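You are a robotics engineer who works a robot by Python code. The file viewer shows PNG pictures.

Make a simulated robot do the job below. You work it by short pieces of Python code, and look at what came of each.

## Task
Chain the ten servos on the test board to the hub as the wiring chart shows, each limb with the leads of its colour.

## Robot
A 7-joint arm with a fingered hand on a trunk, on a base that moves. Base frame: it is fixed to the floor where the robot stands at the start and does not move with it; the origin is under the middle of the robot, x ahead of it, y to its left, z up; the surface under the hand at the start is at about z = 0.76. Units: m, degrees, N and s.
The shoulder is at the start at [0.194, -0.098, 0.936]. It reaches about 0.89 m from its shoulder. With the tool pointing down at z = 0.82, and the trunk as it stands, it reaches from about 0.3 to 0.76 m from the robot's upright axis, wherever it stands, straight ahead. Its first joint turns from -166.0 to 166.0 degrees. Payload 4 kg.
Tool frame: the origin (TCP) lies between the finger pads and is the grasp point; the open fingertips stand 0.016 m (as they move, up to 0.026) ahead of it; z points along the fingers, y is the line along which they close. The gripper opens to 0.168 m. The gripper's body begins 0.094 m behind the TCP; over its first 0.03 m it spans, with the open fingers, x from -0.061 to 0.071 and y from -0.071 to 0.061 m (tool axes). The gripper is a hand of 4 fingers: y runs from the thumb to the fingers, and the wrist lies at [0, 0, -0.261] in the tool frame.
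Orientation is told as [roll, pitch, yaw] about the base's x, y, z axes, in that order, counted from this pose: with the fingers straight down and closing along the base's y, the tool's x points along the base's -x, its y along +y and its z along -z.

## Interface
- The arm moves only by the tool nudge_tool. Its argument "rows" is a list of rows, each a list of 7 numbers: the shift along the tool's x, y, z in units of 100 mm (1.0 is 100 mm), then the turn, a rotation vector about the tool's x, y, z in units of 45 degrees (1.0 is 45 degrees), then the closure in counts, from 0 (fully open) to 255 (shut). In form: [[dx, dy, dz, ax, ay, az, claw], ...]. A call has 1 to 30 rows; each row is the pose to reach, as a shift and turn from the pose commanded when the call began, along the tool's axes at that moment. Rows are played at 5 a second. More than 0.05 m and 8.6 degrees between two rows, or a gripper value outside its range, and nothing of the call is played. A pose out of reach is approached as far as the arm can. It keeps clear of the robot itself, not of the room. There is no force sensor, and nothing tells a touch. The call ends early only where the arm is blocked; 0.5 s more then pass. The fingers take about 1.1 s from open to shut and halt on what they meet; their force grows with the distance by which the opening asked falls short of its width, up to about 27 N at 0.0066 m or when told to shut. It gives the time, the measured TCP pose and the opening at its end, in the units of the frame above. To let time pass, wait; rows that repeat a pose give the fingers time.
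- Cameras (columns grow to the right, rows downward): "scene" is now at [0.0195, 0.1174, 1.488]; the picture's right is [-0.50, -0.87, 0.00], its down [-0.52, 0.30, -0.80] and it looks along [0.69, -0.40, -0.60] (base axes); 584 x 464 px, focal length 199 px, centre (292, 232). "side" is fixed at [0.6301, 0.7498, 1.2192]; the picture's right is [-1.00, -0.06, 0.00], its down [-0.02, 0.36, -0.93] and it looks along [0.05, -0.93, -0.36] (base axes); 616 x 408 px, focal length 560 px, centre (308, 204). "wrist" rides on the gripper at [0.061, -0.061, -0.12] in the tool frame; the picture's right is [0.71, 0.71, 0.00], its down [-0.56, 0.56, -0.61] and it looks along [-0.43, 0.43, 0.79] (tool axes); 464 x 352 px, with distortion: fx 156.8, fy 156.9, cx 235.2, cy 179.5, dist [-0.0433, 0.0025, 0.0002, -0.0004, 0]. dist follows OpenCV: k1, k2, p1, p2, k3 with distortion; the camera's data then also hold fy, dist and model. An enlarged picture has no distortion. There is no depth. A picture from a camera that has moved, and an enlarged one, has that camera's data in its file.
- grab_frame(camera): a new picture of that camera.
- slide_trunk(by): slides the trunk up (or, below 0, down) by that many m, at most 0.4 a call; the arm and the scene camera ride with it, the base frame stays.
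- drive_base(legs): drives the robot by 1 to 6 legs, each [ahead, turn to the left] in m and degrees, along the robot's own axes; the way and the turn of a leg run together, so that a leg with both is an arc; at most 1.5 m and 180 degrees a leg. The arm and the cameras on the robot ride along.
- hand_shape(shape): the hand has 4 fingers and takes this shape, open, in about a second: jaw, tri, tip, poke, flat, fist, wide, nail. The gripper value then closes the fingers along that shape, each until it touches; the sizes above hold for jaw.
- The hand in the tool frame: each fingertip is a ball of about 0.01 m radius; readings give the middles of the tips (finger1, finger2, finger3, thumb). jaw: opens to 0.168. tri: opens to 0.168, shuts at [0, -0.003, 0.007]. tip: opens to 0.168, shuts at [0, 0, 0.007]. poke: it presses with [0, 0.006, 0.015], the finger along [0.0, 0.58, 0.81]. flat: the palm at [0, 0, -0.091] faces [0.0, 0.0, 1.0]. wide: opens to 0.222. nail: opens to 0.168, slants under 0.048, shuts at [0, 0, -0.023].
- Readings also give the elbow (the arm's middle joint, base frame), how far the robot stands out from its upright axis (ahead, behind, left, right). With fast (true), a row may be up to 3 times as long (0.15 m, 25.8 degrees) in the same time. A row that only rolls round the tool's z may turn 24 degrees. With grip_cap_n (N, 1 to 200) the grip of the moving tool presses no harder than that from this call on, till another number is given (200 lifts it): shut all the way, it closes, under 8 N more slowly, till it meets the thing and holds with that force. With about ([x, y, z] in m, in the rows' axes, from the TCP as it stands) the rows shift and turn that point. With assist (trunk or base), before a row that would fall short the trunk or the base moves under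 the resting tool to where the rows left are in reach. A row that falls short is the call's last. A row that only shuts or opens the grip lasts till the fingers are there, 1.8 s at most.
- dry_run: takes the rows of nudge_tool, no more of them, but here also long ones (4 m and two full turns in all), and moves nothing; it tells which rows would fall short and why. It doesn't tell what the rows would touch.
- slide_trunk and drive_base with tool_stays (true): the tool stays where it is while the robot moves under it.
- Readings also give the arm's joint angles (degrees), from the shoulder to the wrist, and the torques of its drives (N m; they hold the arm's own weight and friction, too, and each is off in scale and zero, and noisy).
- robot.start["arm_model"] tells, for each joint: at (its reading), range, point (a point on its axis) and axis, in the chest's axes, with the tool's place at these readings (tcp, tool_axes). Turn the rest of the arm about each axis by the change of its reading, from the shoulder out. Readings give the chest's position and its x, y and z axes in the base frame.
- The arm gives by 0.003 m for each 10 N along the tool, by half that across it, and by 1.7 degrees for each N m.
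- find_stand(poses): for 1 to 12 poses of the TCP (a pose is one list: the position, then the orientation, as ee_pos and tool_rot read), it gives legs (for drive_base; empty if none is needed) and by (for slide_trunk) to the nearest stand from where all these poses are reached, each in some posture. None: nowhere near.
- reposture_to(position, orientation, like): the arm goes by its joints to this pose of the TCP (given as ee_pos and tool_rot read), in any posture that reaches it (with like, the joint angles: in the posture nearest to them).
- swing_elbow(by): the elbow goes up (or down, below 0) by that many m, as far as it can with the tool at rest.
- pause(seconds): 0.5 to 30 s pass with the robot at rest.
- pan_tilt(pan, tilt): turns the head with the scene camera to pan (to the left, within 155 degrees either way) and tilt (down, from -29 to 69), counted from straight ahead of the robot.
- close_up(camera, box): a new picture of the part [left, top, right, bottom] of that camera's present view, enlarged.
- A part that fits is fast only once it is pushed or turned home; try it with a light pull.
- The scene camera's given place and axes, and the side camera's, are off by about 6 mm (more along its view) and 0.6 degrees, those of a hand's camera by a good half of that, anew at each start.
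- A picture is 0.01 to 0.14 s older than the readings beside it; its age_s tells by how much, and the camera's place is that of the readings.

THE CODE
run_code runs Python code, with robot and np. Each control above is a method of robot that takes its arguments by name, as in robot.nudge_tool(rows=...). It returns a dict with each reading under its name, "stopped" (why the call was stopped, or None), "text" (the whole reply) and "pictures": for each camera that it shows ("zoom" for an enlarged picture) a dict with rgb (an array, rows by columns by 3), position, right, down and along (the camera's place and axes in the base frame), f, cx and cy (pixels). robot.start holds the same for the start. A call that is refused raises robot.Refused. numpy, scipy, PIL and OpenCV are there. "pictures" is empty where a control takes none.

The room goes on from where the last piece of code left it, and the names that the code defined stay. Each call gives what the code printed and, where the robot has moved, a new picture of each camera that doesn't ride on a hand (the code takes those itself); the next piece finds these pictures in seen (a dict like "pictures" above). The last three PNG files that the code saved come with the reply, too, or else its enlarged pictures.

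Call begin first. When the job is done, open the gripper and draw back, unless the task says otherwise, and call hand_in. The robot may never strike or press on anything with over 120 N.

Request:
begin()

```text
The code runs in /workdir/runs/start0.
time: 0.0
ee_pos: [0.408, -0.0478, 1.1057]
tool_rot: [-0.1, -0.1, 0.0]
grip_width: 0.1678
shape: jaw
fingertips: [[0.0931, 0.0003, 0.0071], [-0.0004, 0.0922, 0.0071], [-0.0929, -0.0004, 0.0068], [0.0008, -0.0931, 0.0068]]
joint angles: [36.2, -49.2, -19.5, 98.3, 0.0, 101.2, -77.0]
joint torques: [0.16, -0.15, -5.15, -5.25, 0.04, -0.04, 0.05]
elbow: [0.1434, -0.1099, 1.2743]
trunk travel left (down, up): [-0.5, 0.09]
robot x, y, heading: [0.0014, 0.001, 0.0]
stands out: [0.514, 0.255, 0.267, 0.267]
chest position: [0.0005, 0.0008, 1.0161]
chest axes: [[1.0, 0.0, 0.0], [0.0, 1.0, 0.0], [0.0, 0.0, 1.0]]
head pan, tilt: [-29.8, 36.9]
at 0 s; pictures: scene, side
```

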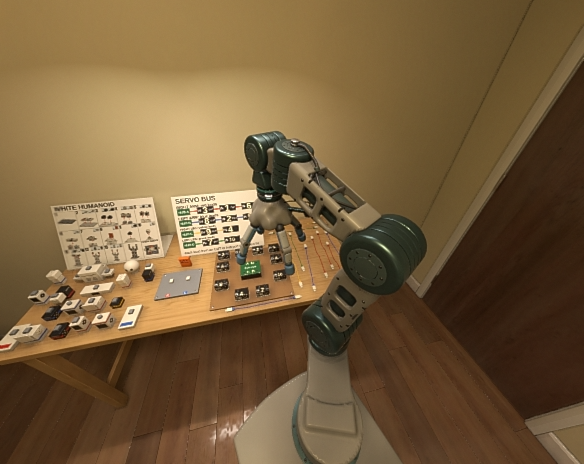

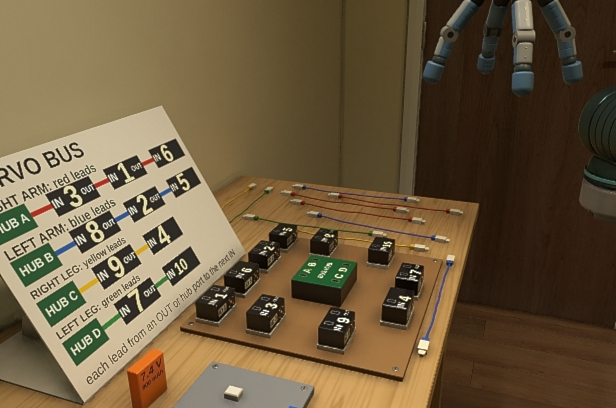

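```python
import json
print({k:v for k,v in robot.start.items() if k not in('pictures','text')})
from PIL import Image
def save(p,name):
    Image.fromarray(p['rgb']).save(name)
r=robot.close_up(camera='side',box=[0,90,260,408]); save(r['pictures']['zoom'],'a.png'); print(r['text'])
r=robot.close_up(camera='side',box=[170,160,490,400]); save(r['pictures']['zoom'],'b.png')
r=robot.grab_frame(camera='wrist'); save(r['pictures']['wrist'],'c.png'); print(r['text'], {k:v for k,v in r['pictures']['wrist'].items() if k!='rgb'})
```

```text
{'stopped': None, 'time': 0.0, 'ee_pos': [0.408, -0.0478, 1.1057], 'tool_rot': [-0.1, -0.1, 0.0], 'grip_width': 0.1678, 'shape': 'jaw', 'fingertips': [[0.0931, 0.0003, 0.0071], [-0.0004, 0.0922, 0.0071], [-0.0929, -0.0004, 0.0068], [0.0008, -0.0931, 0.0068]], 'joint angles': [36.2, -49.2, -19.5, 98.3, 0.0, 101.2, -77.0], 'joint torques': [0.16, -0.15, -5.15, -5.25, 0.04, -0.04, 0.05], 'elbow': [0.1434, -0.1099, 1.2743], 'trunk travel left (down, up)': [-0.5, 0.09], 'robot x, y, heading': [0.0014, 0.001, 0.0], 'stands out': [0.514, 0.255, 0.267, 0.267], 'chest position': [0.0005, 0.0008, 1.0161], 'chest axes': [[1.0, 0.0, 0.0], [0.0, 1.0, 0.0], [0.0, 0.0, 1.0]], 'head pan, tilt': [-29.8, 36.9], 'arm_model': {'at': [36.23, -49.22, -19.45, 98.28, -0.02, 101.18, -76.99], 'range': [[-164.0, 164.0], [-135.0, 135.0], [-84.0, 118.0], [2.0, 147.0], [-84.0, 84.0], [-115.0, 115.0], [-172.0, 172.0]], 'point': [[0.06, 0.0, -0.1597], [0.1939, -0.0981, -0.0797], [0.1939, -0.0981, 0.0001], [0.1418, -0.1101, 0.2593], [0.3372, -0.0651, 0.3356], [0.4088, -0.0485, 0.3501], [0.4088, -0.0485, 0.2801]], 'axis': [[0.0, 0.0, -1.0], [0.0, 0.0, -1.0], [-0.2248, 0.9744, 0.0], [-0.2248, 0.9744, 0.0], [0.1888, 0.0436, -0.981], [-0.2251, 0.9743, -0.0001], [0.0, -0.0001, -1.0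]], 'slides': [False, False, False, False, False, False, False], 'tcp': [0.4088, -0.0485, 0.0893], 'tool_axes': [[-1.0, 0.0, 0.0], [0.0, 1.0, -0.0001], [0.0, -0.0001, -1.0]]}}
1.28 times; it has an f, cx and cy of its own
taken {'position': array([ 0.3448, -0.1095,  1.2236]), 'right': array([-7.070e-01,  7.072e-01, -6.000e-04]), 'down': array([0.5579, 0.5582, 0.6141]), 'along': array([ 0.4347,  0.434 , -0.7892]), 'f': 156.8, 'cx': 235.2, 'cy': 179.5, 'fy': 156.9, 'dist': array([-0.0433,  0.0025,  0.0002, -0.0004,  0.    ]), 'model': 'radial', 'age_s': 0.024}
at 0 s; pictures: a.png, b.png, c.png
```

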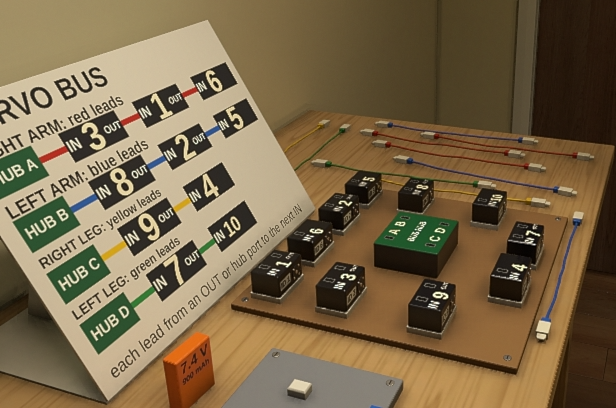

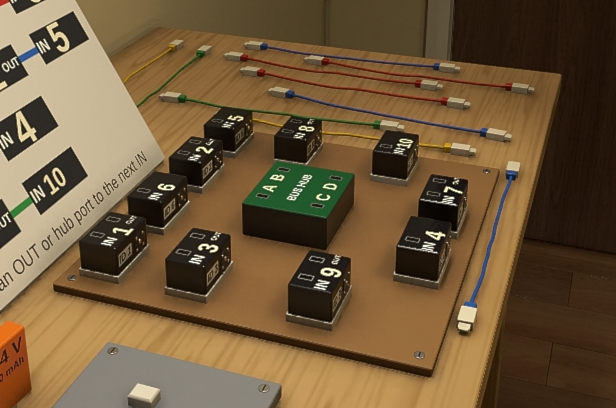

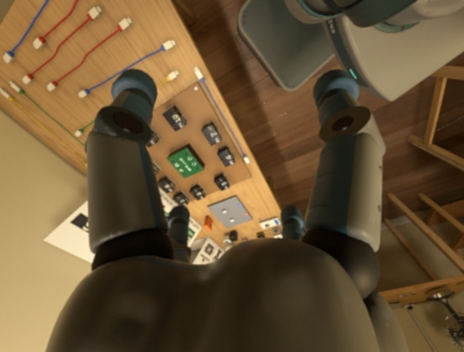

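```python
def cu(cam,box,name=None):
    r=robot.close_up(camera=cam,box=box); p=r['pictures']['zoom']
    if name: save(p,name)
    return p
p=cu('side',[360,300,463,368],'a.png'); print(p['rgb'].shape,{k:v for k,v in p.items() if k!='rgb'})
p=cu('side',[280,240,383,308],'b.png')
p=cu('side',[370,190,473,258],'c.png')
```

```text
(408, 616, 3) {'position': array([0.6301, 0.7498, 1.2192]), 'right': array([-0.9984, -0.0563,  0.    ]), 'down': array([-0.0202,  0.3588, -0.9332]), 'along': array([ 0.0525, -0.9317, -0.3594]), 'f': 3352.0, 'cx': -311.0, 'cy': -573.5, 'age_s': 0.074}
at 0 s; pictures: a.png, b.png, c.png
```

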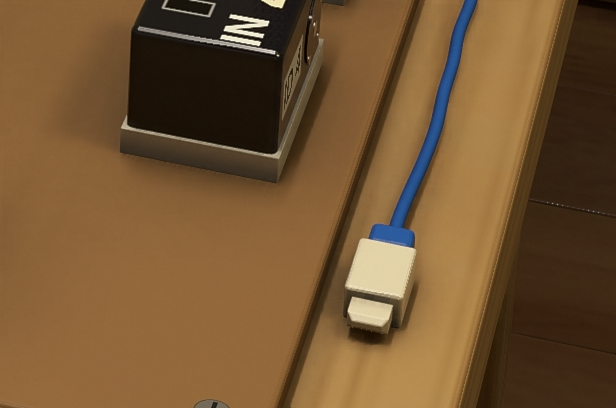

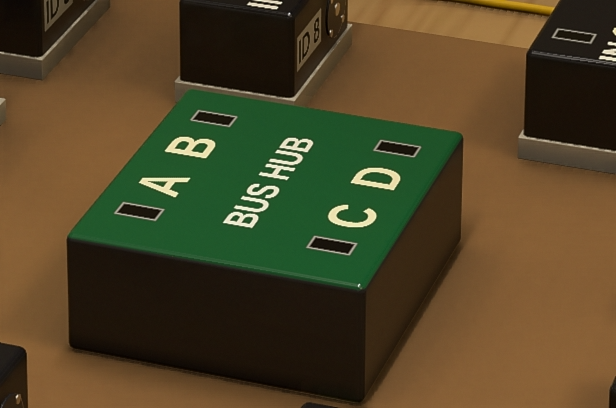

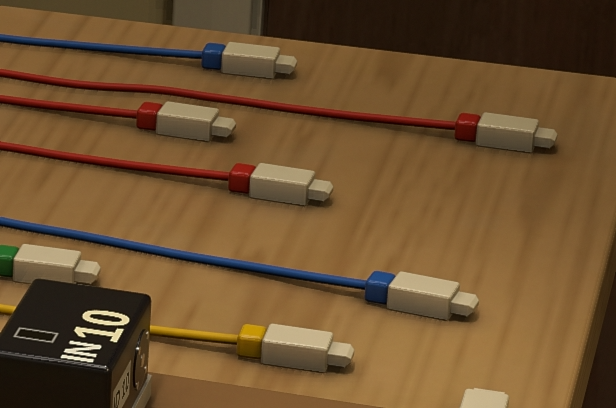

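```python
p=cu('scene',[195,220,345,330],'a.png'); print(p['rgb'].shape,{k:v for k,v in p.items() if k!='rgb'})
p=cu('scene',[160,180,280,275],'b.png')
p=cu('wrist',[0,0,240,180],'c.png');print(p['rgb'].shape,{k:v for k,v in p.items() if k!='rgb'})
```

```text
(464, 584, 3) {'position': array([0.0195, 0.1174, 1.488 ]), 'right': array([-0.4977, -0.8674,  0.    ]), 'down': array([-0.5213,  0.2991, -0.7993]), 'along': array([ 0.6933, -0.3978, -0.601 ]), 'f': 774.2, 'cx': 377.7, 'cy': 64.6, 'age_s': 0.044}
(354, 464, 3) {'position': array([ 0.3448, -0.1095,  1.2236]), 'right': array([-7.070e-01,  7.072e-01, -6.000e-04]), 'down': array([0.5579, 0.5582, 0.6141]), 'along': array([ 0.4347,  0.434 , -0.7892]), 'f': 257.7, 'cx': 455.4, 'cy': 348.9, 'age_s': 0.024}
at 0 s; pictures: a.png, b.png, c.png
```

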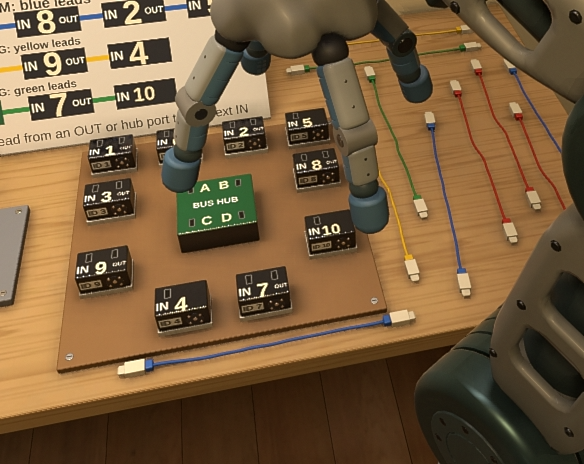

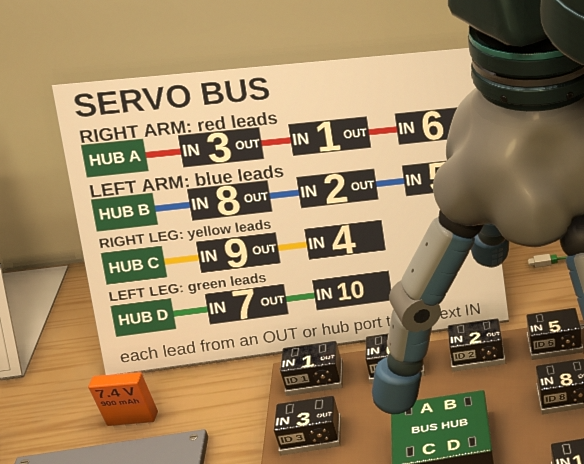

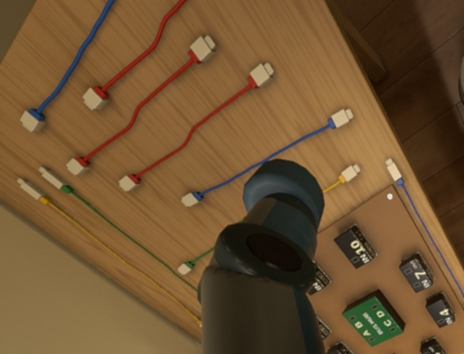

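```python
import time
for s in ['tri','tip','nail']:
    r=robot.hand_shape(shape=s); print(s,r['fingertips'],r['grip_width'])
r=robot.hand_shape(shape='tip')
print(r['text'])
p=cu('side',[380,0,616,156],'a.png')
r=robot.grab_frame(camera='wrist'); save(r['pictures']['wrist'],'c.png')
```

```text
tri [[0.0931, 0.0003, 0.0071], [-0.0004, 0.0922, 0.0071], [-0.0929, -0.0004, 0.0068], [0.0008, -0.0931, 0.0068]] 0.1678
tip [[0.1205, -0.0009, -0.0094], [-0.0004, 0.0922, 0.0071], [-0.1201, 0.0002, -0.0086], [0.0008, -0.0931, 0.0068]] 0.1678
nail [[0.1236, 0.0006, -0.0134], [-0.0004, 0.0922, 0.0071], [-0.1248, 0.0005, -0.0131], [0.0008, -0.0931, 0.0068]] 0.1678
time: 3.6
ee_pos: [0.408, -0.0478, 1.1057]
tool_rot: [-0.1, -0.1, 0.0]
grip_width: 0.1678
shape: tip
fingertips: [[0.1236, 0.0006, -0.0134], [-0.0004, 0.0922, 0.0071], [-0.1248, 0.0005, -0.0131], [0.0008, -0.0931, 0.0068]]
joint angles: [36.2, -49.2, -19.5, 98.3, 0.0, 101.2, -77.0]
joint torques: [0.13, -0.27, -5.06, -5.1, 0.02, -0.06, 0.04]
elbow: [0.1434, -0.1099, 1.2743]
trunk travel left (down, up): [-0.5, 0.09]
robot x, y, heading: [0.0014, 0.001, 0.0]
stands out: [0.546, 0.255, 0.267, 0.267]
chest position: [0.0005, 0.0008, 1.0161]
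chest axes: [[1.0, 0.0, 0.0], [0.0, 1.0, 0.0], [0.0, 0.0, 1.0]]
head pan, tilt: [-29.8, 36.9]
at 4 s; pictures: scene, side, a.png, c.png
```

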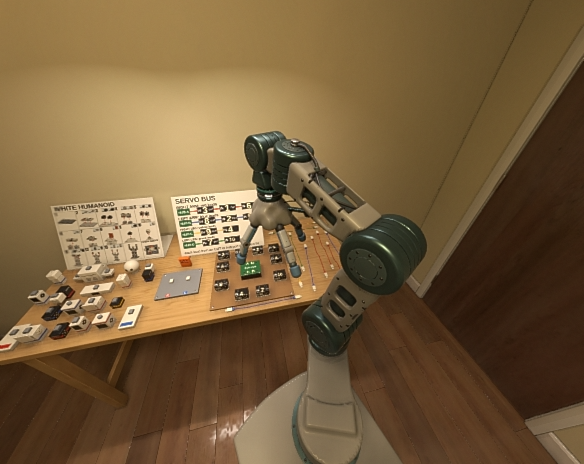

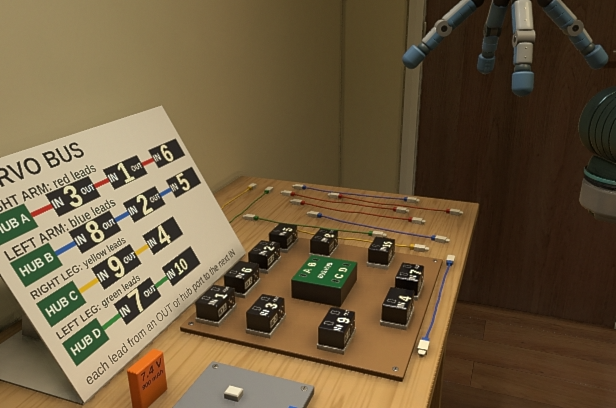

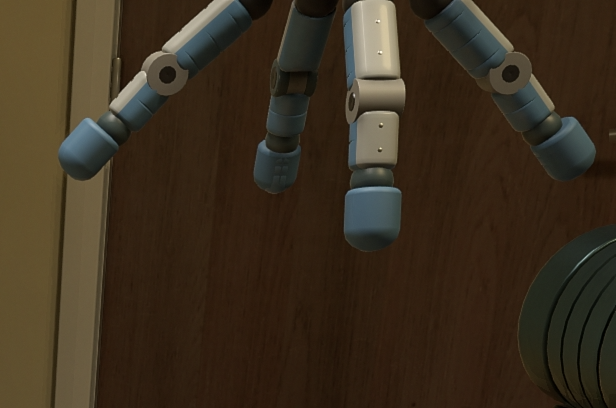

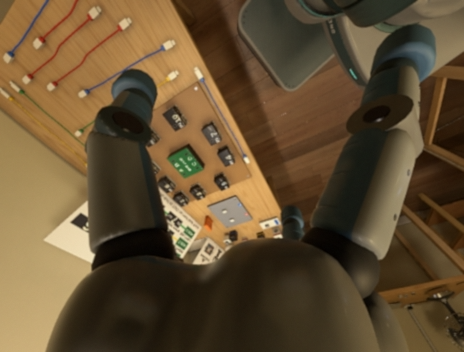

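```python
def grip(c,n=1,**k):
    return robot.nudge_tool(rows=[[0,0,0,0,0,0,c]]*n,**k)
for s in ['tip','nail','tri','jaw']:
    robot.hand_shape(shape=s)
    for c in [100,180,200,215,230,240,255]:
        r=grip(c); print(s,c,r['grip_width'],r['fingertips'])
        if c==230 and s in('tip','nail','tri'): cu('side',[400,0,616,143],s+'.png')
```

```text
tip 100 0.1009 [[0.1236, 0.0006, -0.0134], [-0.0001, 0.0599, 0.0073], [-0.1248, 0.0005, -0.0131], [0.0002, -0.0598, 0.0071]]
tip 180 0.0477 [[0.1236, 0.0006, -0.0134], [0.0007, 0.0332, 0.0063], [-0.1248, 0.0005, -0.0131], [-0.0004, -0.0342, 0.007]]
tip 200 0.0349 [[0.1214, -0.0001, -0.0107], [0.0003, 0.021, 0.0038], [-0.1207, 0.0004, -0.0094], [-0.0003, -0.0243, 0.0051]]
tip 215 0.0265 [[0.1232, 0.0001, -0.0121], [-0.0005, 0.0188, 0.0042], [-0.1236, -0.0003, -0.012], [0.0005, -0.0203, 0.0063]]
tip 230 0.0165 [[0.1177, -0.0003, -0.0083], [0.0003, 0.005, -0.0003], [-0.1177, 0.0, -0.008], [-0.0001, -0.0095, 0.0015]]
tip 240 0.0113 [[0.1184, -0.0001, -0.006], [0.0003, 0.0061, 0.0021], [-0.1172, 0.0004, -0.0064], [0.0, -0.01, 0.0043]]
tip 255 0.0 [[0.1217, -0.0002, -0.0109], [-0.0006, 0.0063, 0.0069], [-0.1219, 0.0004, -0.0111], [0.0004, -0.0074, 0.0062]]
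nail 100 0.0997 [[0.1245, -0.0004, -0.012], [-0.0006, 0.0586, 0.0066], [-0.1242, -0.0002, -0.0133], [-0.0003, -0.0603, 0.0069]]
nail 180 0.0493 [[0.1245, -0.0004, -0.012], [0.0005, 0.0339, -0.0219], [-0.1242, -0.0002, -0.0133], [-0.0002, -0.0337, -0.0206]]
nail 200 0.0362 [[0.1234, -0.0003, -0.0128], [0.0004, 0.0268, -0.0252], [-0.1247, -0.0009, -0.0125], [0.0002, -0.0271, -0.0238]]
nail 215 0.0261 [[0.1228, 0.0003, -0.0119], [0.0001, 0.0213, -0.0254], [-0.1232, 0.0004, -0.0115], [-0.0006, -0.0221, -0.0241]]
nail 230 0.0161 [[0.1228, 0.0003, -0.0119], [0.0003, 0.0169, -0.0239], [-0.1232, 0.0004, -0.0115], [0.0, -0.0176, -0.0229]]
nail 240 0.0093 [[0.1228, 0.0003, -0.0119], [-0.0001, 0.0128, -0.0236], [-0.1232, 0.0004, -0.0115], [-0.0005, -0.0138, -0.0245]]
nail 255 0.0 [[0.1199, 0.0, -0.0089], [-0.0001, 0.0058, -0.0247], [-0.1198, -0.0001, -0.0083], [0.001, -0.0064, -0.0247]]
tri 100 0.1011 [[0.0593, -0.0006, 0.0071], [0.0001, 0.0598, 0.008], [-0.0604, 0.0002, 0.007], [0.0003, -0.0606, 0.007]]
tri 180 0.0497 [[0.0335, 0.0003, 0.0066], [0.0001, 0.0337, 0.006], [-0.0332, 0.0006, 0.0059], [-0.0002, -0.0343, 0.0057]]
tri 200 0.0365 [[0.0262, -0.0002, 0.0069], [-0.0006, 0.0258, 0.0062], [-0.0268, 0.0, 0.0062], [0.0, -0.0269, 0.0063]]
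tri 215 0.0275 [[0.0201, 0.0004, 0.0049], [0.0002, 0.0197, 0.0053], [-0.0201, -0.0005, 0.0051], [-0.0003, -0.0217, 0.0063]]
tri 230 0.0181 [[0.0099, 0.0005, 0.0036], [0.0001, 0.0112, 0.0025], [-0.0097, 0.0004, 0.0034], [0.0001, -0.0128, 0.0032]]
tri 240 0.0119 [[0.0092, -0.0006, 0.0038], [0.0003, 0.0108, 0.0044], [-0.0085, -0.0004, 0.0043], [-0.0007, -0.0107, 0.0046]]
tri 255 0.0 [[0.0081, 0.0005, 0.0066], [0.0006, 0.0104, 0.0074], [-0.0076, 0.0002, 0.0067], [-0.0005, -0.01, 0.0072]]
jaw 100 0.1008 [[0.0597, -0.0002, 0.007], [-0.001, 0.0596, 0.0066], [-0.0595, -0.0005, 0.0069], [0.0002, -0.0608, 0.0062]]
jaw 180 0.0507 [[0.0322, 0.0002, 0.0058], [0.0009, 0.0331, 0.0055], [-0.0327, -0.0003, 0.0064], [0.0002, -0.0337, 0.0054]]
jaw 200 0.0357 [[0.0254, -0.0004, 0.0055], [0.0006, 0.0252, 0.0058], [-0.025, 0.0003, 0.0063], [0.0005, -0.0265, 0.0056]]
jaw 215 0.0262 [[0.0219, -0.0003, 0.0056], [-0.0001, 0.0207, 0.0065], [-0.0222, 0.0001, 0.0057], [0.0, -0.0224, 0.0063]]
jaw 230 0.0174 [[0.0094, -0.0007, 0.0018], [0.0004, 0.0097, 0.0039], [-0.0103, 0.0, 0.0023], [0.0001, -0.012, 0.0034]]
jaw 240 0.0139 [[0.0091, 0.0006, 0.0036], [0.0001, 0.0094, 0.0044], [-0.0096, 0.0003, 0.0033], [0.0004, -0.0113, 0.0027]]
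jaw 255 0.0003 [[0.0085, 0.0003, 0.0079], [-0.0003, 0.0089, 0.008], [-0.009, -0.0001, 0.0069], [0.0, -0.009, 0.0071]]
at 43 s; pictures: scene, side, tip.png, nail.png, tri.png
```

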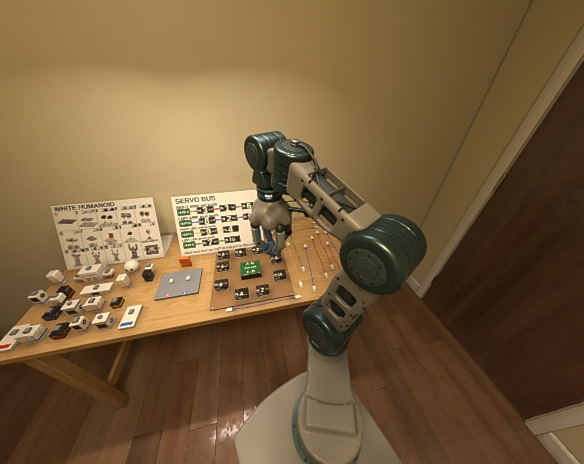

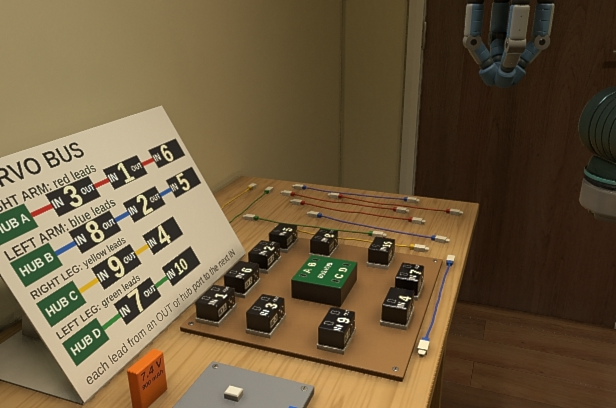

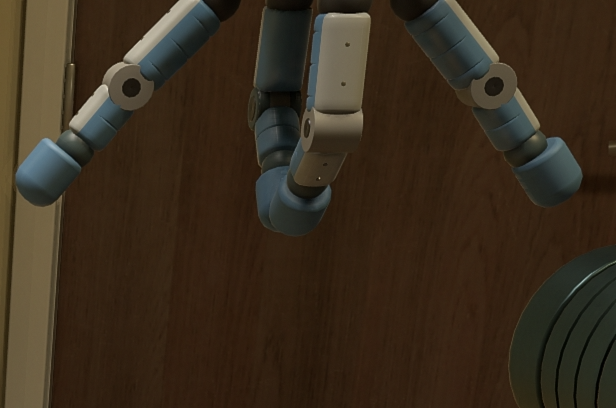

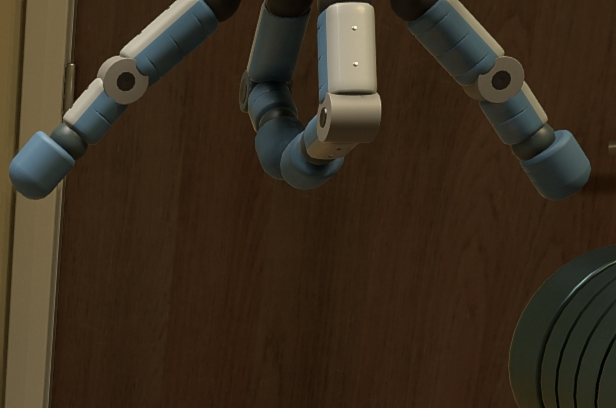

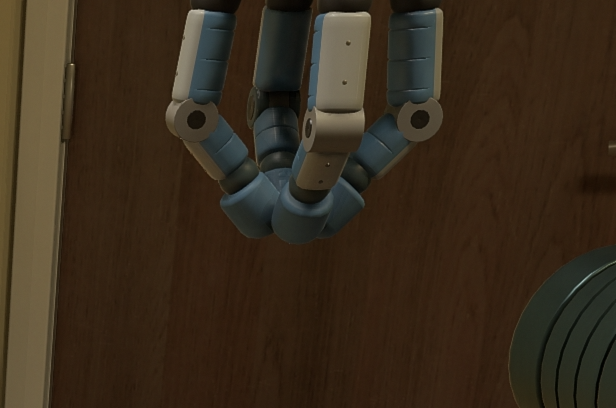

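```python
lib=r'''
import numpy as np, cv2, time, pickle
from PIL import Image, ImageDraw
from scipy.spatial.transform import Rotation as Rot
np.set_printoptions(precision=4,suppress=True,linewidth=160)
R0=np.diag([-1.,1,-1])
def rpy2R(a): return Rot.from_euler('xyz',a,degrees=True).as_matrix()@R0
def R2rpy(R): return Rot.from_matrix(R@R0.T).as_euler('xyz',degrees=True)
def rv(v): return Rot.from_rotvec(np.radians(np.array(v,float))).as_matrix()
class S: pass
def upd(r):
    S.r=r; S.p=np.array(r['ee_pos']); S.R=rpy2R(r['tool_rot'])
    if r.get('stopped'): print('STOPPED',r['stopped'])
    return r
def st():
    r=S.r; print('t',r['time'],'p',r['ee_pos'],'rot',r['tool_rot'],'w',r['grip_width'],'cmd',S.cp,R2rpy(S.cR).round(1),'q',r['joint angles'])
def sync(): S.cp=S.p.copy(); S.cR=S.R.copy()
def mkrows(way,step=0.03,astep=7.0):
    """way: list of (p,R,c); interpolated from the commanded pose"""
    out=[]; p0,Ra,c0=S.cp,S.cR,S.c
    for p,R,c in way:
        p=np.array(p,float); w=Rot.from_matrix(Ra.T@R).as_rotvec()
        n=max(1,int(np.ceil(max(np.linalg.norm(p-p0)/step,np.degrees(np.linalg.norm(w))/astep)-1e-9)))
        for i in range(1,n+1):
            t=i/n; out.append((p0+(p-p0)*t,Ra@Rot.from_rotvec(w*t).as_matrix(),c))
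        p0,Ra=p,R
    return out
def torow(p,R,c):
    return [float(x) for x in list(S.cR.T@(p-S.cp)/0.1)+list(np.degrees(Rot.from_matrix(S.cR.T@R).as_rotvec())/45)]+[c]
def play(poses,**k):
    i=0
    while i<len(poses):
        ch=[]
        for q in poses[i:i+30]:
            if ch and np.degrees(Rot.from_matrix(S.cR.T@q[1]).magnitude())>150: break
            ch.append(q)
        r=upd(robot.nudge_tool(rows=[torow(*q) for q in ch],**k)); i+=len(ch)
        S.cp,S.cR,S.c=ch[-1][0].copy(),ch[-1][1].copy(),ch[-1][2]
        if r.get('stopped'):
            print(r['text'][:400]); sync(); return r
    return r
def go(p=None,R=None,c=None,step=0.03,astep=7.0,**k):
    p=S.cp if p is None else np.array(p,float); R=S.cR if R is None else (rpy2R(R) if np.size(R)==3 else R); c=S.c if c is None else c
    return play(mkrows([(p,R,c)],step,astep),**k)
def rel(d,**k): return go(S.cp+np.array(d,float),**k)
def dry(p,R):
    R=rpy2R(R) if np.size(R)==3 else R
    return robot.dry_run(rows=[torow(np.array(p,float),R,S.c)])['text']
def grip(c,n=1,**k):
    S.c=c; return upd(robot.nudge_tool(rows=[[0,0,0,0,0,0,c]]*n,**k))
def wait(s=0.5): return upd(robot.pause(seconds=s))
def shape(s):
    S.c=0; return upd(robot.hand_shape(shape=s))
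def save(p,name): Image.fromarray(p['rgb'] if isinstance(p,dict) else p).save(name)
def tag(p,cam):
    p=dict(p); p['cam']=cam; p['tp']=S.p.copy(); p['tR']=S.R.copy(); return p
def cu(cam,box,name=None):
    p=tag(robot.close_up(camera=cam,box=[int(round(b)) for b in box])['pictures']['zoom'],cam)
    if name: save(p,name)
    return p
def gf(cam,name=None):
    p=tag(robot.grab_frame(camera=cam)['pictures'][cam],cam)
    if name: save(p,name)
    return p
def cammat(p): return np.array([p['right'],p['down'],p['along']],float)
def proj(p,X):
    X=np.atleast_2d(X); c=(X-np.array(p['position']))@cammat(p).T; x=c[:,:2]/c[:,2:]
    if p.get('dist') is not None:
        k1,k2,p1,p2,k3=p['dist']; r2=(x**2).sum(1,keepdims=True); x=x*(1+k1*r2+k2*r2**2)
    return np.squeeze(x*[p['f'],p.get('fy',p['f'])]+[p['cx'],p['cy']])
def ray(p,uv):
    x=(np.array(uv,float)-[p['cx'],p['cy']])/[p['f'],p.get('fy',p['f'])]
    if p.get('dist') is not None:
        k1,k2=p['dist'][:2]; x0=x.copy()
        for i in range(20): r2=(x**2).sum(); x=x0/(1+k1*r2+k2*r2**2)
    d=np.array([x[0],x[1],1])@cammat(p); return np.array(p['position'],float),d/np.linalg.norm(d)
def onz(p,uv,z):
    o,d=ray(p,uv); return o+d*(z-o[2])/d[2]
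def tri(obs):
    A=np.zeros((3,3)); b=np.zeros(3); rs=[ray(p,uv) for p,uv in obs]
    for o,d in rs: M=np.eye(3)-np.outer(d,d); A+=M; b+=M@o
    X=np.linalg.solve(A,b); return X,[float(np.linalg.norm(np.cross(X-o,d))) for o,d in rs]
SIZE={'scene':(584,464),'side':(616,408),'wrist':(464,352)}
def look(cam,X,zoom=6,name=None):
    f=gf(cam); u=proj(f,X); W,H=SIZE[cam]; w,h=W/zoom,H/zoom
    l=np.clip(u[0]-w/2,0,W-w); t=np.clip(u[1]-h/2,0,H-h)
    return cu(cam,[l,t,l+w,t+h],name)
def mont(ims,name,cols=2):
    ims=[i['rgb'] if isinstance(i,dict) else i for i in ims]
    W=max(i.shape[1] for i in ims); H=max(i.shape[0] for i in ims); rows=(len(ims)+cols-1)//cols
    M=np.zeros((rows*H,cols*W,3),np.uint8)
    for k,i in enumerate(ims): M[k//cols*H:k//cols*H+i.shape[0],k%cols*W:k%cols*W+i.shape[1]]=i
    Image.fromarray(M).save(name)
'''
open('lib.py','w').write(lib); exec(lib)
shape('tip'); sync(); S.cR=R0.copy()
print(dry(S.cp,[0,0,90])); print(dry(S.cp,[0,0,-90]))
```

```text
every row is in reach
fingertips at the last pose, as now bent (base frame): [[0.409, -0.168, 1.113], [0.321, -0.049, 1.096], [0.409, 0.07, 1.113], [0.496, -0.049, 1.096]]
every row is in reach
fingertips at the last pose, as now bent (base frame): [[0.409, 0.07, 1.113], [0.497, -0.049, 1.096], [0.409, -0.168, 1.113], [0.322, -0.049, 1.096]]
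at 44 s; pictures: scene, side
```

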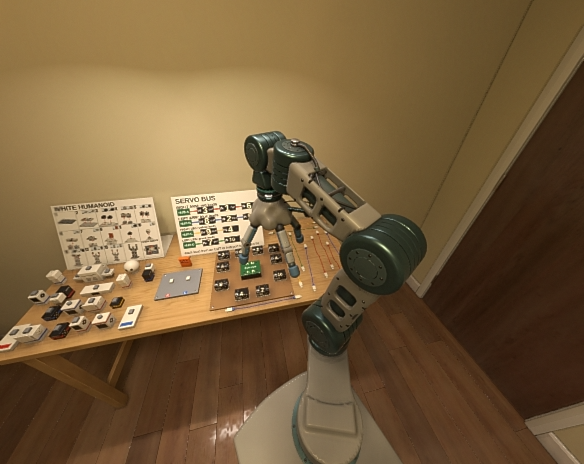

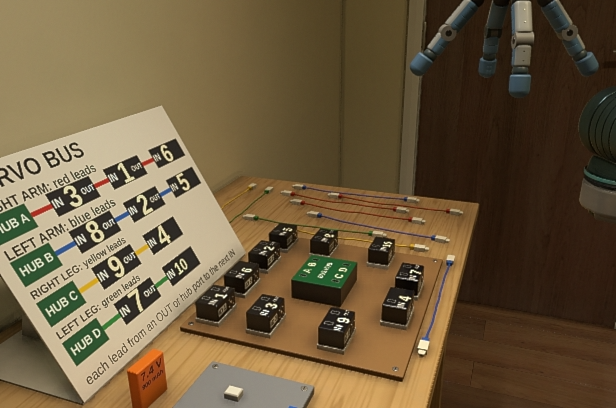

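```python
go([0.42,-0.05,1.07],[0,0,-90]); st()
ims=[]
for s,cs in [('tip',[200,225,240,255]),('nail',[200,225,240,255])]:
    shape(s)
    for c in cs:
        grip(c); r=wait(1.0); print(s,c,r['grip_width'],r['fingertips'])
        ims.append(look('side',S.p+[0,0,0.03],4))
mont(ims[:4],'a.png'); mont(ims[4:],'b.png')
```

```text
t 47.1 p [0.422, -0.0518, 1.0682] rot [0.0, 0.1, -90.3] w 0.1681 cmd [ 0.42 -0.05  1.07] [  0.   0. -90.] q [23.8, -28.6, -23.7, 109.1, 2.2, 94.7, 2.9]
tip 200 0.0365 [[0.1239, 0.0, -0.0125], [-0.0001, 0.0279, 0.007], [-0.1242, 0.0, -0.0132], [0.0006, -0.027, 0.0072]]
tip 225 0.0186 [[0.1242, 0.0, -0.0127], [0.0004, 0.0188, 0.0071], [-0.1238, -0.0002, -0.0125], [0.0003, -0.0195, 0.0064]]
tip 240 0.011 [[0.1236, -0.0001, -0.0131], [0.0001, 0.0138, 0.0062], [-0.1239, 0.0002, -0.013], [0.0004, -0.014, 0.0064]]
tip 255 0.0 [[0.1021, 0.0003, 0.003], [-0.0003, 0.0069, 0.0058], [-0.1029, 0.0004, 0.0024], [-0.0003, -0.0057, 0.0049]]
nail 200 0.0367 [[0.1233, 0.0002, -0.0128], [0.0005, 0.0286, -0.0238], [-0.1236, -0.0005, -0.013], [-0.0003, -0.0276, -0.024]]
nail 225 0.0196 [[0.1241, 0.0, -0.013], [0.0004, 0.0184, -0.0223], [-0.1236, 0.0002, -0.0131], [0.0, -0.0186, -0.0229]]
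nail 240 0.0099 [[0.1242, 0.0004, -0.0129], [0.0003, 0.0138, -0.0236], [-0.1238, -0.0003, -0.0128], [0.0002, -0.0141, -0.0237]]
nail 255 0.0 [[0.1072, 0.0, 0.0001], [0.0002, 0.0061, -0.0247], [-0.1066, 0.0, 0.0006], [0.0001, -0.0069, -0.0252]]
at 69 s; pictures: scene, side, a.png, b.png
```

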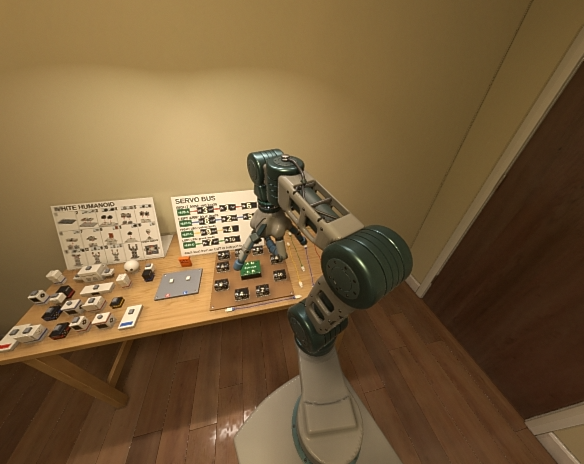

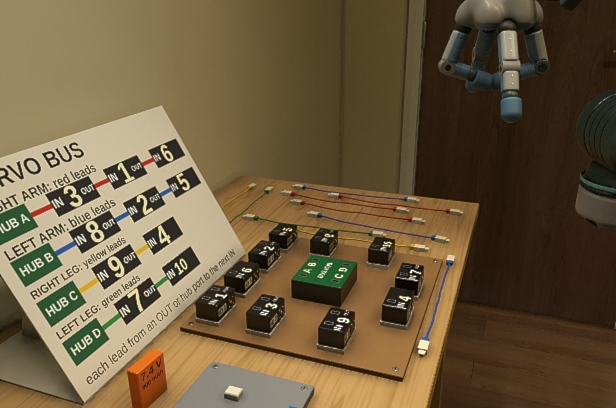

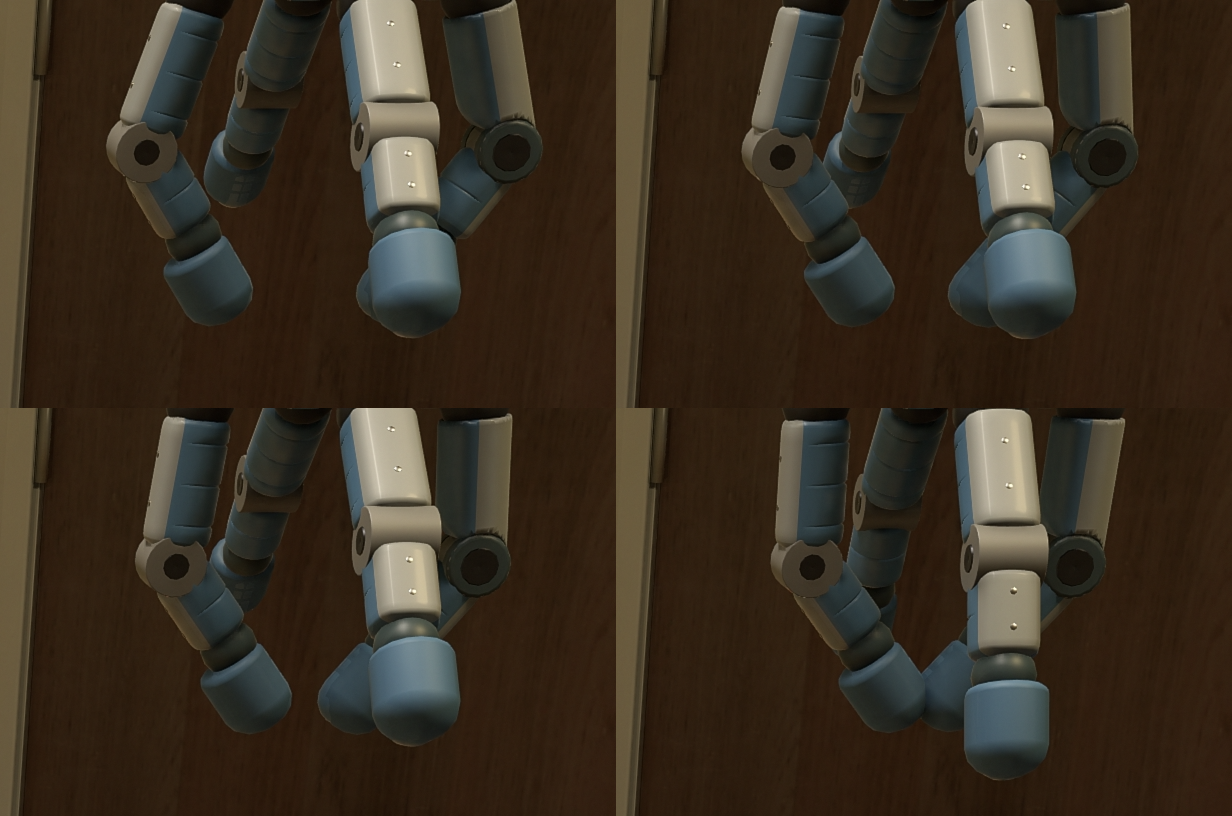

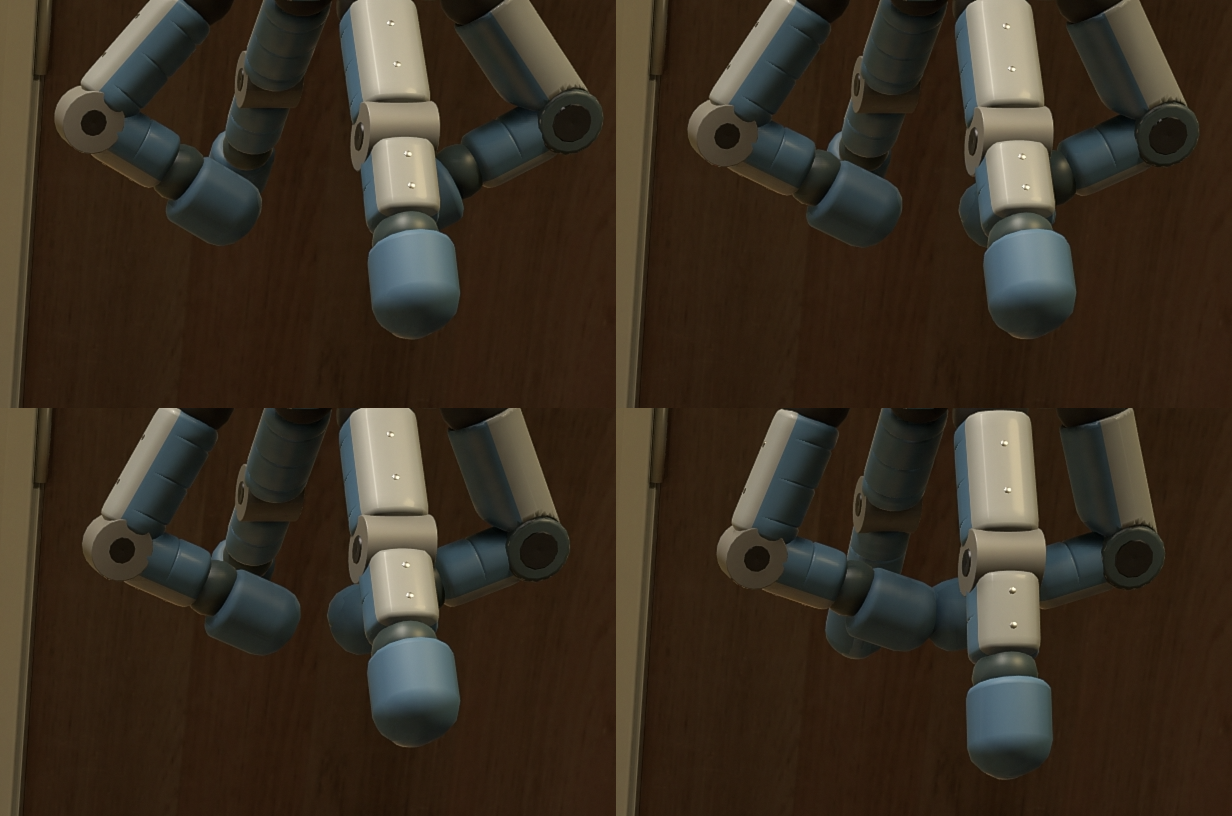

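```python
shape('tip'); grip(255)
for i in range(4): r=wait(1.5); print(r['grip_width'],r['fingertips'])
grip(225); 
for i in range(2): r=wait(1.5); print(r['grip_width'],r['fingertips'])
f=gf('side')
for n,uv in dict(boardNL=(181,331),boardNR=(403,381),boardFR=(443,261),tableFR=(478,203),tableFL=(238,177),blue1=(423,347),blue2=(451,260),chartbot=(86,404),chartbot2=(246,255)).items(): print(n,onz(f,uv,0.76))
gf('wrist','c.png')
```

```text
0.0 [[0.1073, -0.0002, -0.0001], [-0.0006, 0.0085, 0.0057], [-0.1087, -0.0001, -0.0016], [0.0, -0.0035, 0.0041]]
0.0 [[0.097, 0.0, 0.0049], [-0.0006, 0.0085, 0.0057], [-0.0972, 0.0005, 0.0057], [0.0, -0.0035, 0.0041]]
0.0 [[0.097, 0.0, 0.0049], [-0.0006, 0.0085, 0.0057], [-0.0972, 0.0005, 0.0057], [0.0, -0.0035, 0.0041]]
0.0 [[0.097, 0.0, 0.0049], [-0.0006, 0.0085, 0.0057], [-0.0972, 0.0005, 0.0057], [0.0, -0.0035, 0.0041]]
0.0203 [[0.1247, -0.0007, -0.013], [0.0003, 0.0189, 0.007], [-0.1239, 0.0009, -0.0131], [0.0009, -0.0191, 0.0058]]
0.0203 [[0.1247, -0.0007, -0.013], [0.0003, 0.0189, 0.007], [-0.1239, 0.0009, -0.0131], [0.0009, -0.0191, 0.0058]]
boardNL [0.8506 0.076  0.76  ]
boardNR [0.5437 0.1686 0.76  ]
boardFR [ 0.438  -0.1688  0.76  ]
tableFR [ 0.3088 -0.4689  0.76  ]
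tableFL [ 0.8903 -0.6258  0.76  ]
blue1 [0.5091 0.0952 0.76  ]
blue2 [ 0.4229 -0.1736  0.76  ]
chartbot [0.9224 0.2316 0.76  ]
chartbot2 [ 0.7966 -0.1729  0.76  ]
at 85 s; pictures: scene, side, c.png
```

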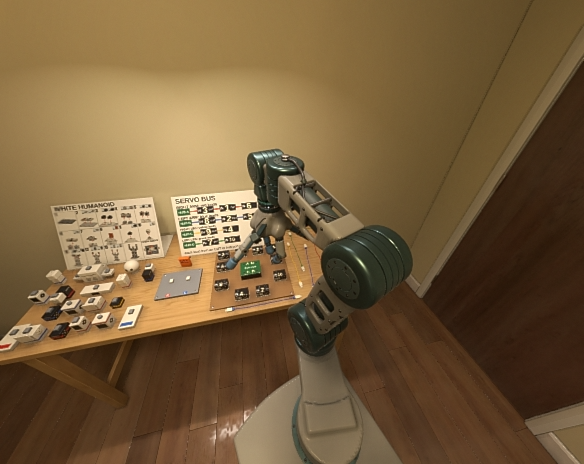

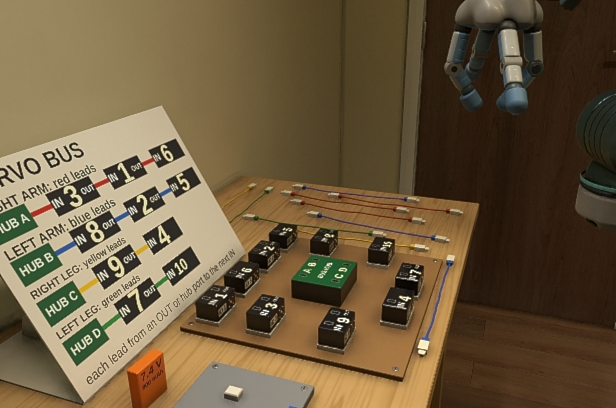

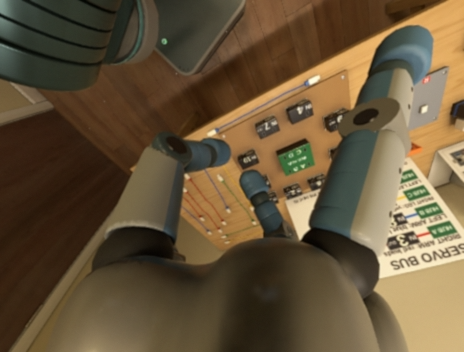

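```python
shape('tip')
print(dry([0.62,-0.03,1.0],[0,0,-17]))
go([0.58,-0.03,1.0],[0,0,-17]); wait(0.5); st()
f=gf('wrist','a.png')
p=look('wrist',[0.645,-0.045,0.79],2.2,'b.png')
print(p['rgb'].shape,{k:v for k,v in p.items() if k!='rgb'})
```

```text
every row is in reach
fingertips at the last pose, as now bent (base frame): [[0.502, 0.006, 1.013], [0.647, 0.056, 0.993], [0.739, -0.067, 1.013], [0.595, -0.116, 0.992]]
t 89.8 p [0.5802, -0.0315, 0.9992] rot [-0.1, -0.1, -16.9] w 0.1678 cmd [ 0.58 -0.03  1.  ] [  0.   0. -17.] q [27.1, -33.8, 11.1, 87.2, -0.1, 81.5, -66.3]
(354, 464, 3) {'position': array([ 0.5031, -0.0723,  1.1197]), 'right': array([-0.4698,  0.8828,  0.0002]), 'down': array([0.6956, 0.37  , 0.6159]), 'along': array([ 0.5436,  0.2894, -0.7878]), 'f': 327.8, 'cx': 276.7, 'cy': 272.3, 'age_s': 0.025, 'cam': 'wrist', 'tp': array([ 0.5802, -0.0315,  0.9992]), 'tR': array([[-0.9568,  0.2907,  0.0012],
       [ 0.2907,  0.9568, -0.0022],
       [-0.0017, -0.0017, -1.    ]])}
at 90 s; pictures: scene, side, a.png, b.png
```

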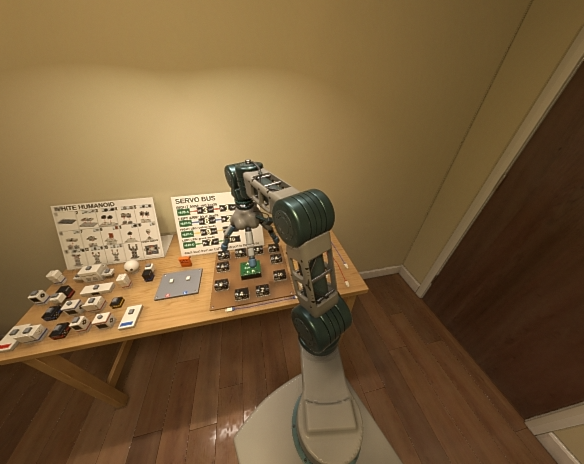

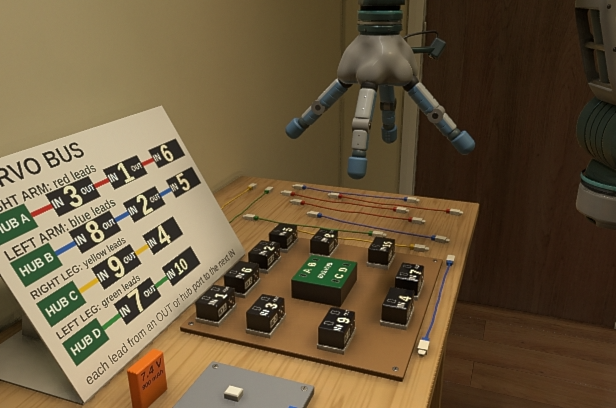

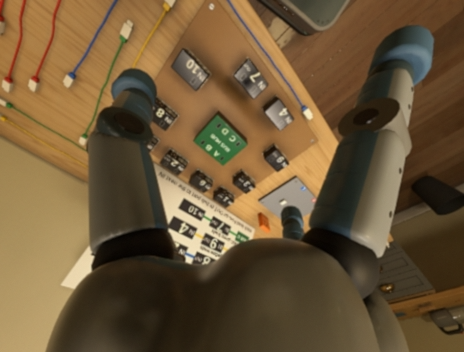

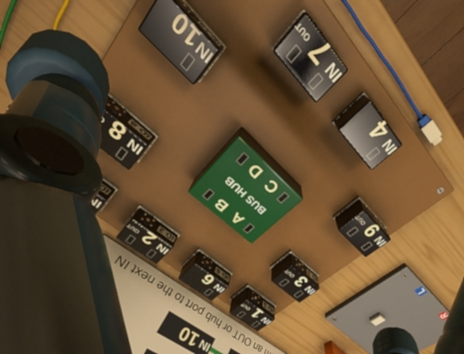

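```python
lib2=r'''
def tiles(cam,box,zoom):
    W,H=SIZE[cam]; w,h=W/zoom,H/zoom; out=[]
    nx=max(1,int(np.ceil((box[2]-box[0]-w)/(w*0.92)))+1); ny=max(1,int(np.ceil((box[3]-box[1]-h)/(h*0.92)))+1)
    for t in np.linspace(box[1],max(box[1],box[3]-h),ny):
        for l in np.linspace(box[0],max(box[0],box[2]-w),nx):
            l=min(l,W-w); t=min(t,H-h)
            out.append(cu(cam,[l,t,l+w,t+h]))
    return out
def ortho(pics,z,c,half,res,yaw=0):
    """top view: up = +x' , left = +y' ; returns image and function px->world"""
    n=(np.array(half)*2/res).astype(int); ex=rv([0,0,yaw])[:,0]; ey=rv([0,0,yaw])[:,1]
    def w(u,v): return np.array([c[0],c[1],z])+np.multiply.outer(half[0]-np.asarray(v)*res,ex)+np.multiply.outer(half[1]-np.asarray(u)*res,ey)
    U,V=np.meshgrid(np.arange(n[1]),np.arange(n[0])); X=w(U.ravel(),V.ravel())
    out=np.zeros((n[0],n[1],3),np.uint8); best=np.zeros((n[0],n[1]))
    for p in pics:
        uv=proj(p,X).reshape(n[0],n[1],2).astype(np.float32); H,W=p['rgb'].shape[:2]
        fr=(((X-p['position'])@np.array(p['along']))>0).reshape(n[0],n[1])
        sc=np.minimum(np.minimum(uv[...,0],W-1-uv[...,0]),np.minimum(uv[...,1],H-1-uv[...,1]))*fr
        im=cv2.remap(p['rgb'],uv[...,0],uv[...,1],cv2.INTER_CUBIC); m=(sc>best)&(im.sum(2)>0)
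        out[m]=im[m]; best[m]=sc[m]
    return out,w
'''
open('lib2.py','w').write(lib2); exec(lib2)
t0=time.time()
go([0.45,0.25,1.1],[0,0,0]); wait(0.5); st(); print(time.time()-t0)
ps=tiles('scene',[195,205,375,325],6); print(len(ps),time.time()-t0)
im,w=ortho(ps,0.765,[0.6,-0.2],[0.3,0.42],0.0006,-17); save(im,'a.png')
```

```text
t 93.1 p [0.4507, 0.2514, 1.0986] rot [0.0, 0.0, 0.0] w 0.1678 cmd [0.45 0.25 1.1 ] [ 0.  0. -0.] q [-3.4, -43.8, 3.9, 76.2, 0.0, 99.8, -42.9]
2.465942144393921
4 4.933011054992676
at 93 s; pictures: scene, side, a.png
```

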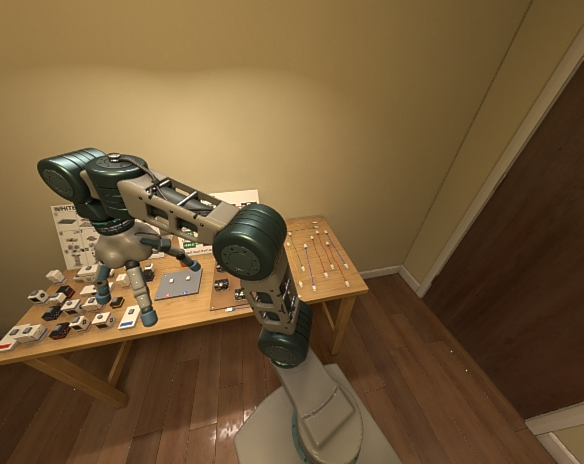

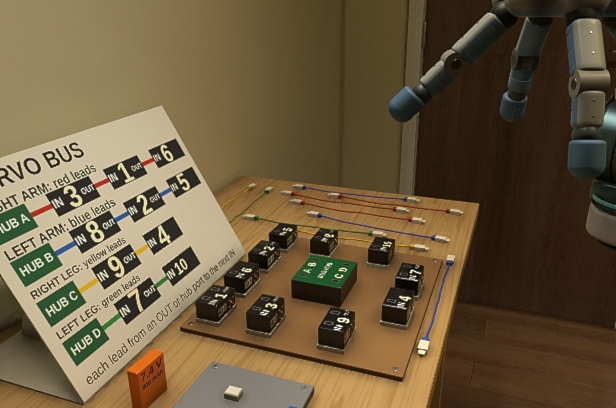

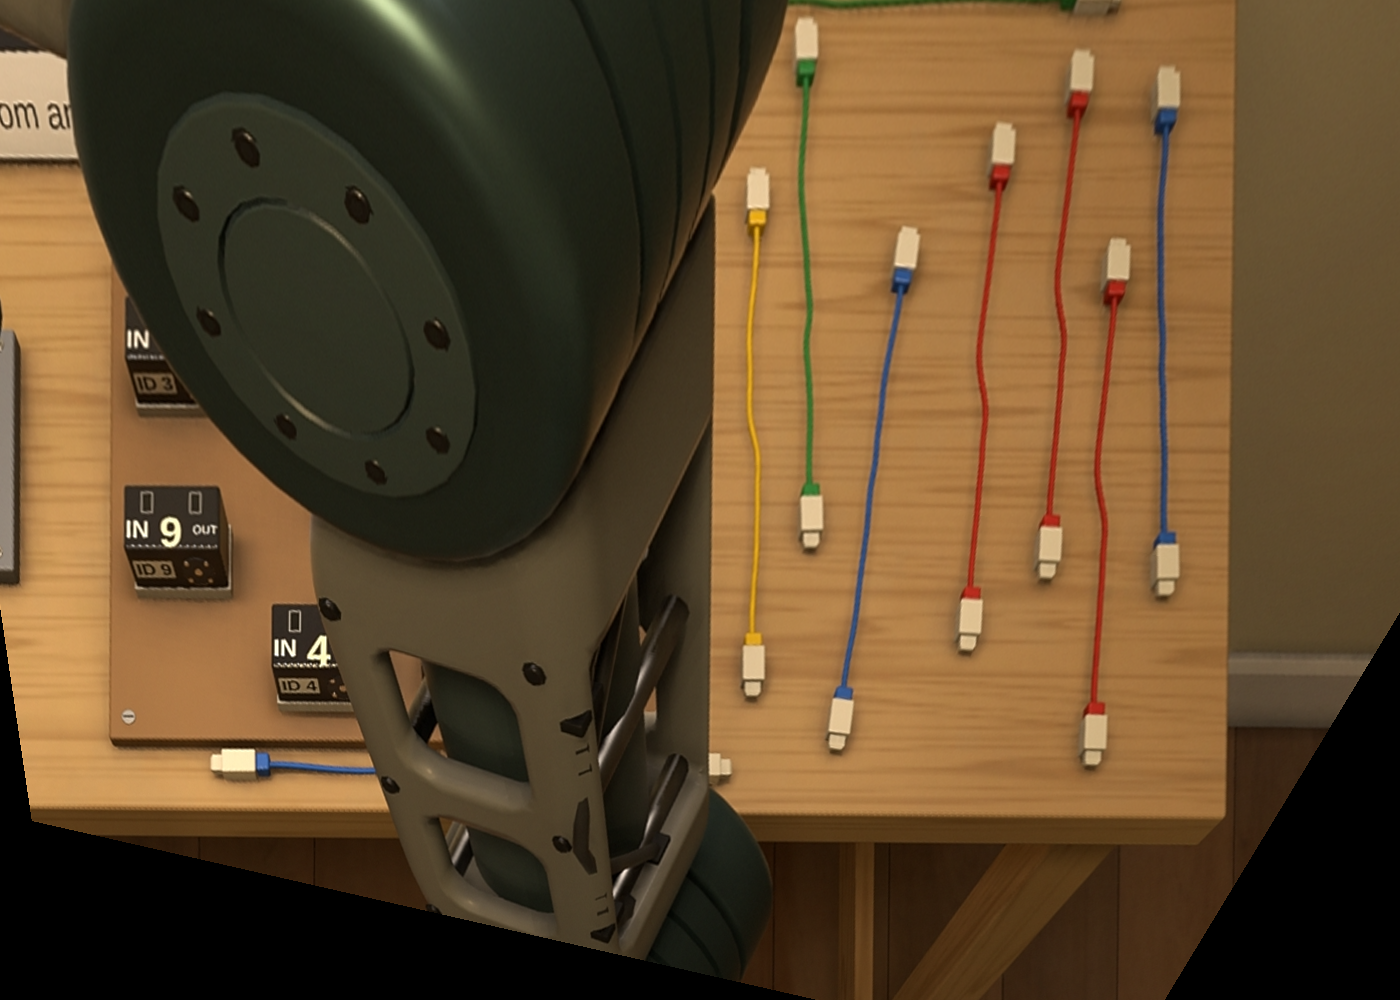

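```python
go([0.5,-0.1,1.12],[0,0,0]); go([0.25,-0.55,1.12],[0,0,-30]); wait(0.5); st()
ps=tiles('scene',[195,190,375,325],6); print(len(ps))
im,w=ortho(ps,0.765,[0.66,-0.2],[0.34,0.44],0.0006,-17); save(im,'a.png')
S.scene0=ps
```

```text
t 100.6 p [0.2567, -0.5384, 1.1187] rot [-0.4, 0.2, -29.0] w 0.1678 cmd [ 0.25 -0.55  1.12] [  0.   0. -30.] q [74.0, -5.8, 30.4, 34.1, -0.7, 115.4, -128.5]
4
at 101 s; pictures: scene, side, a.png
```

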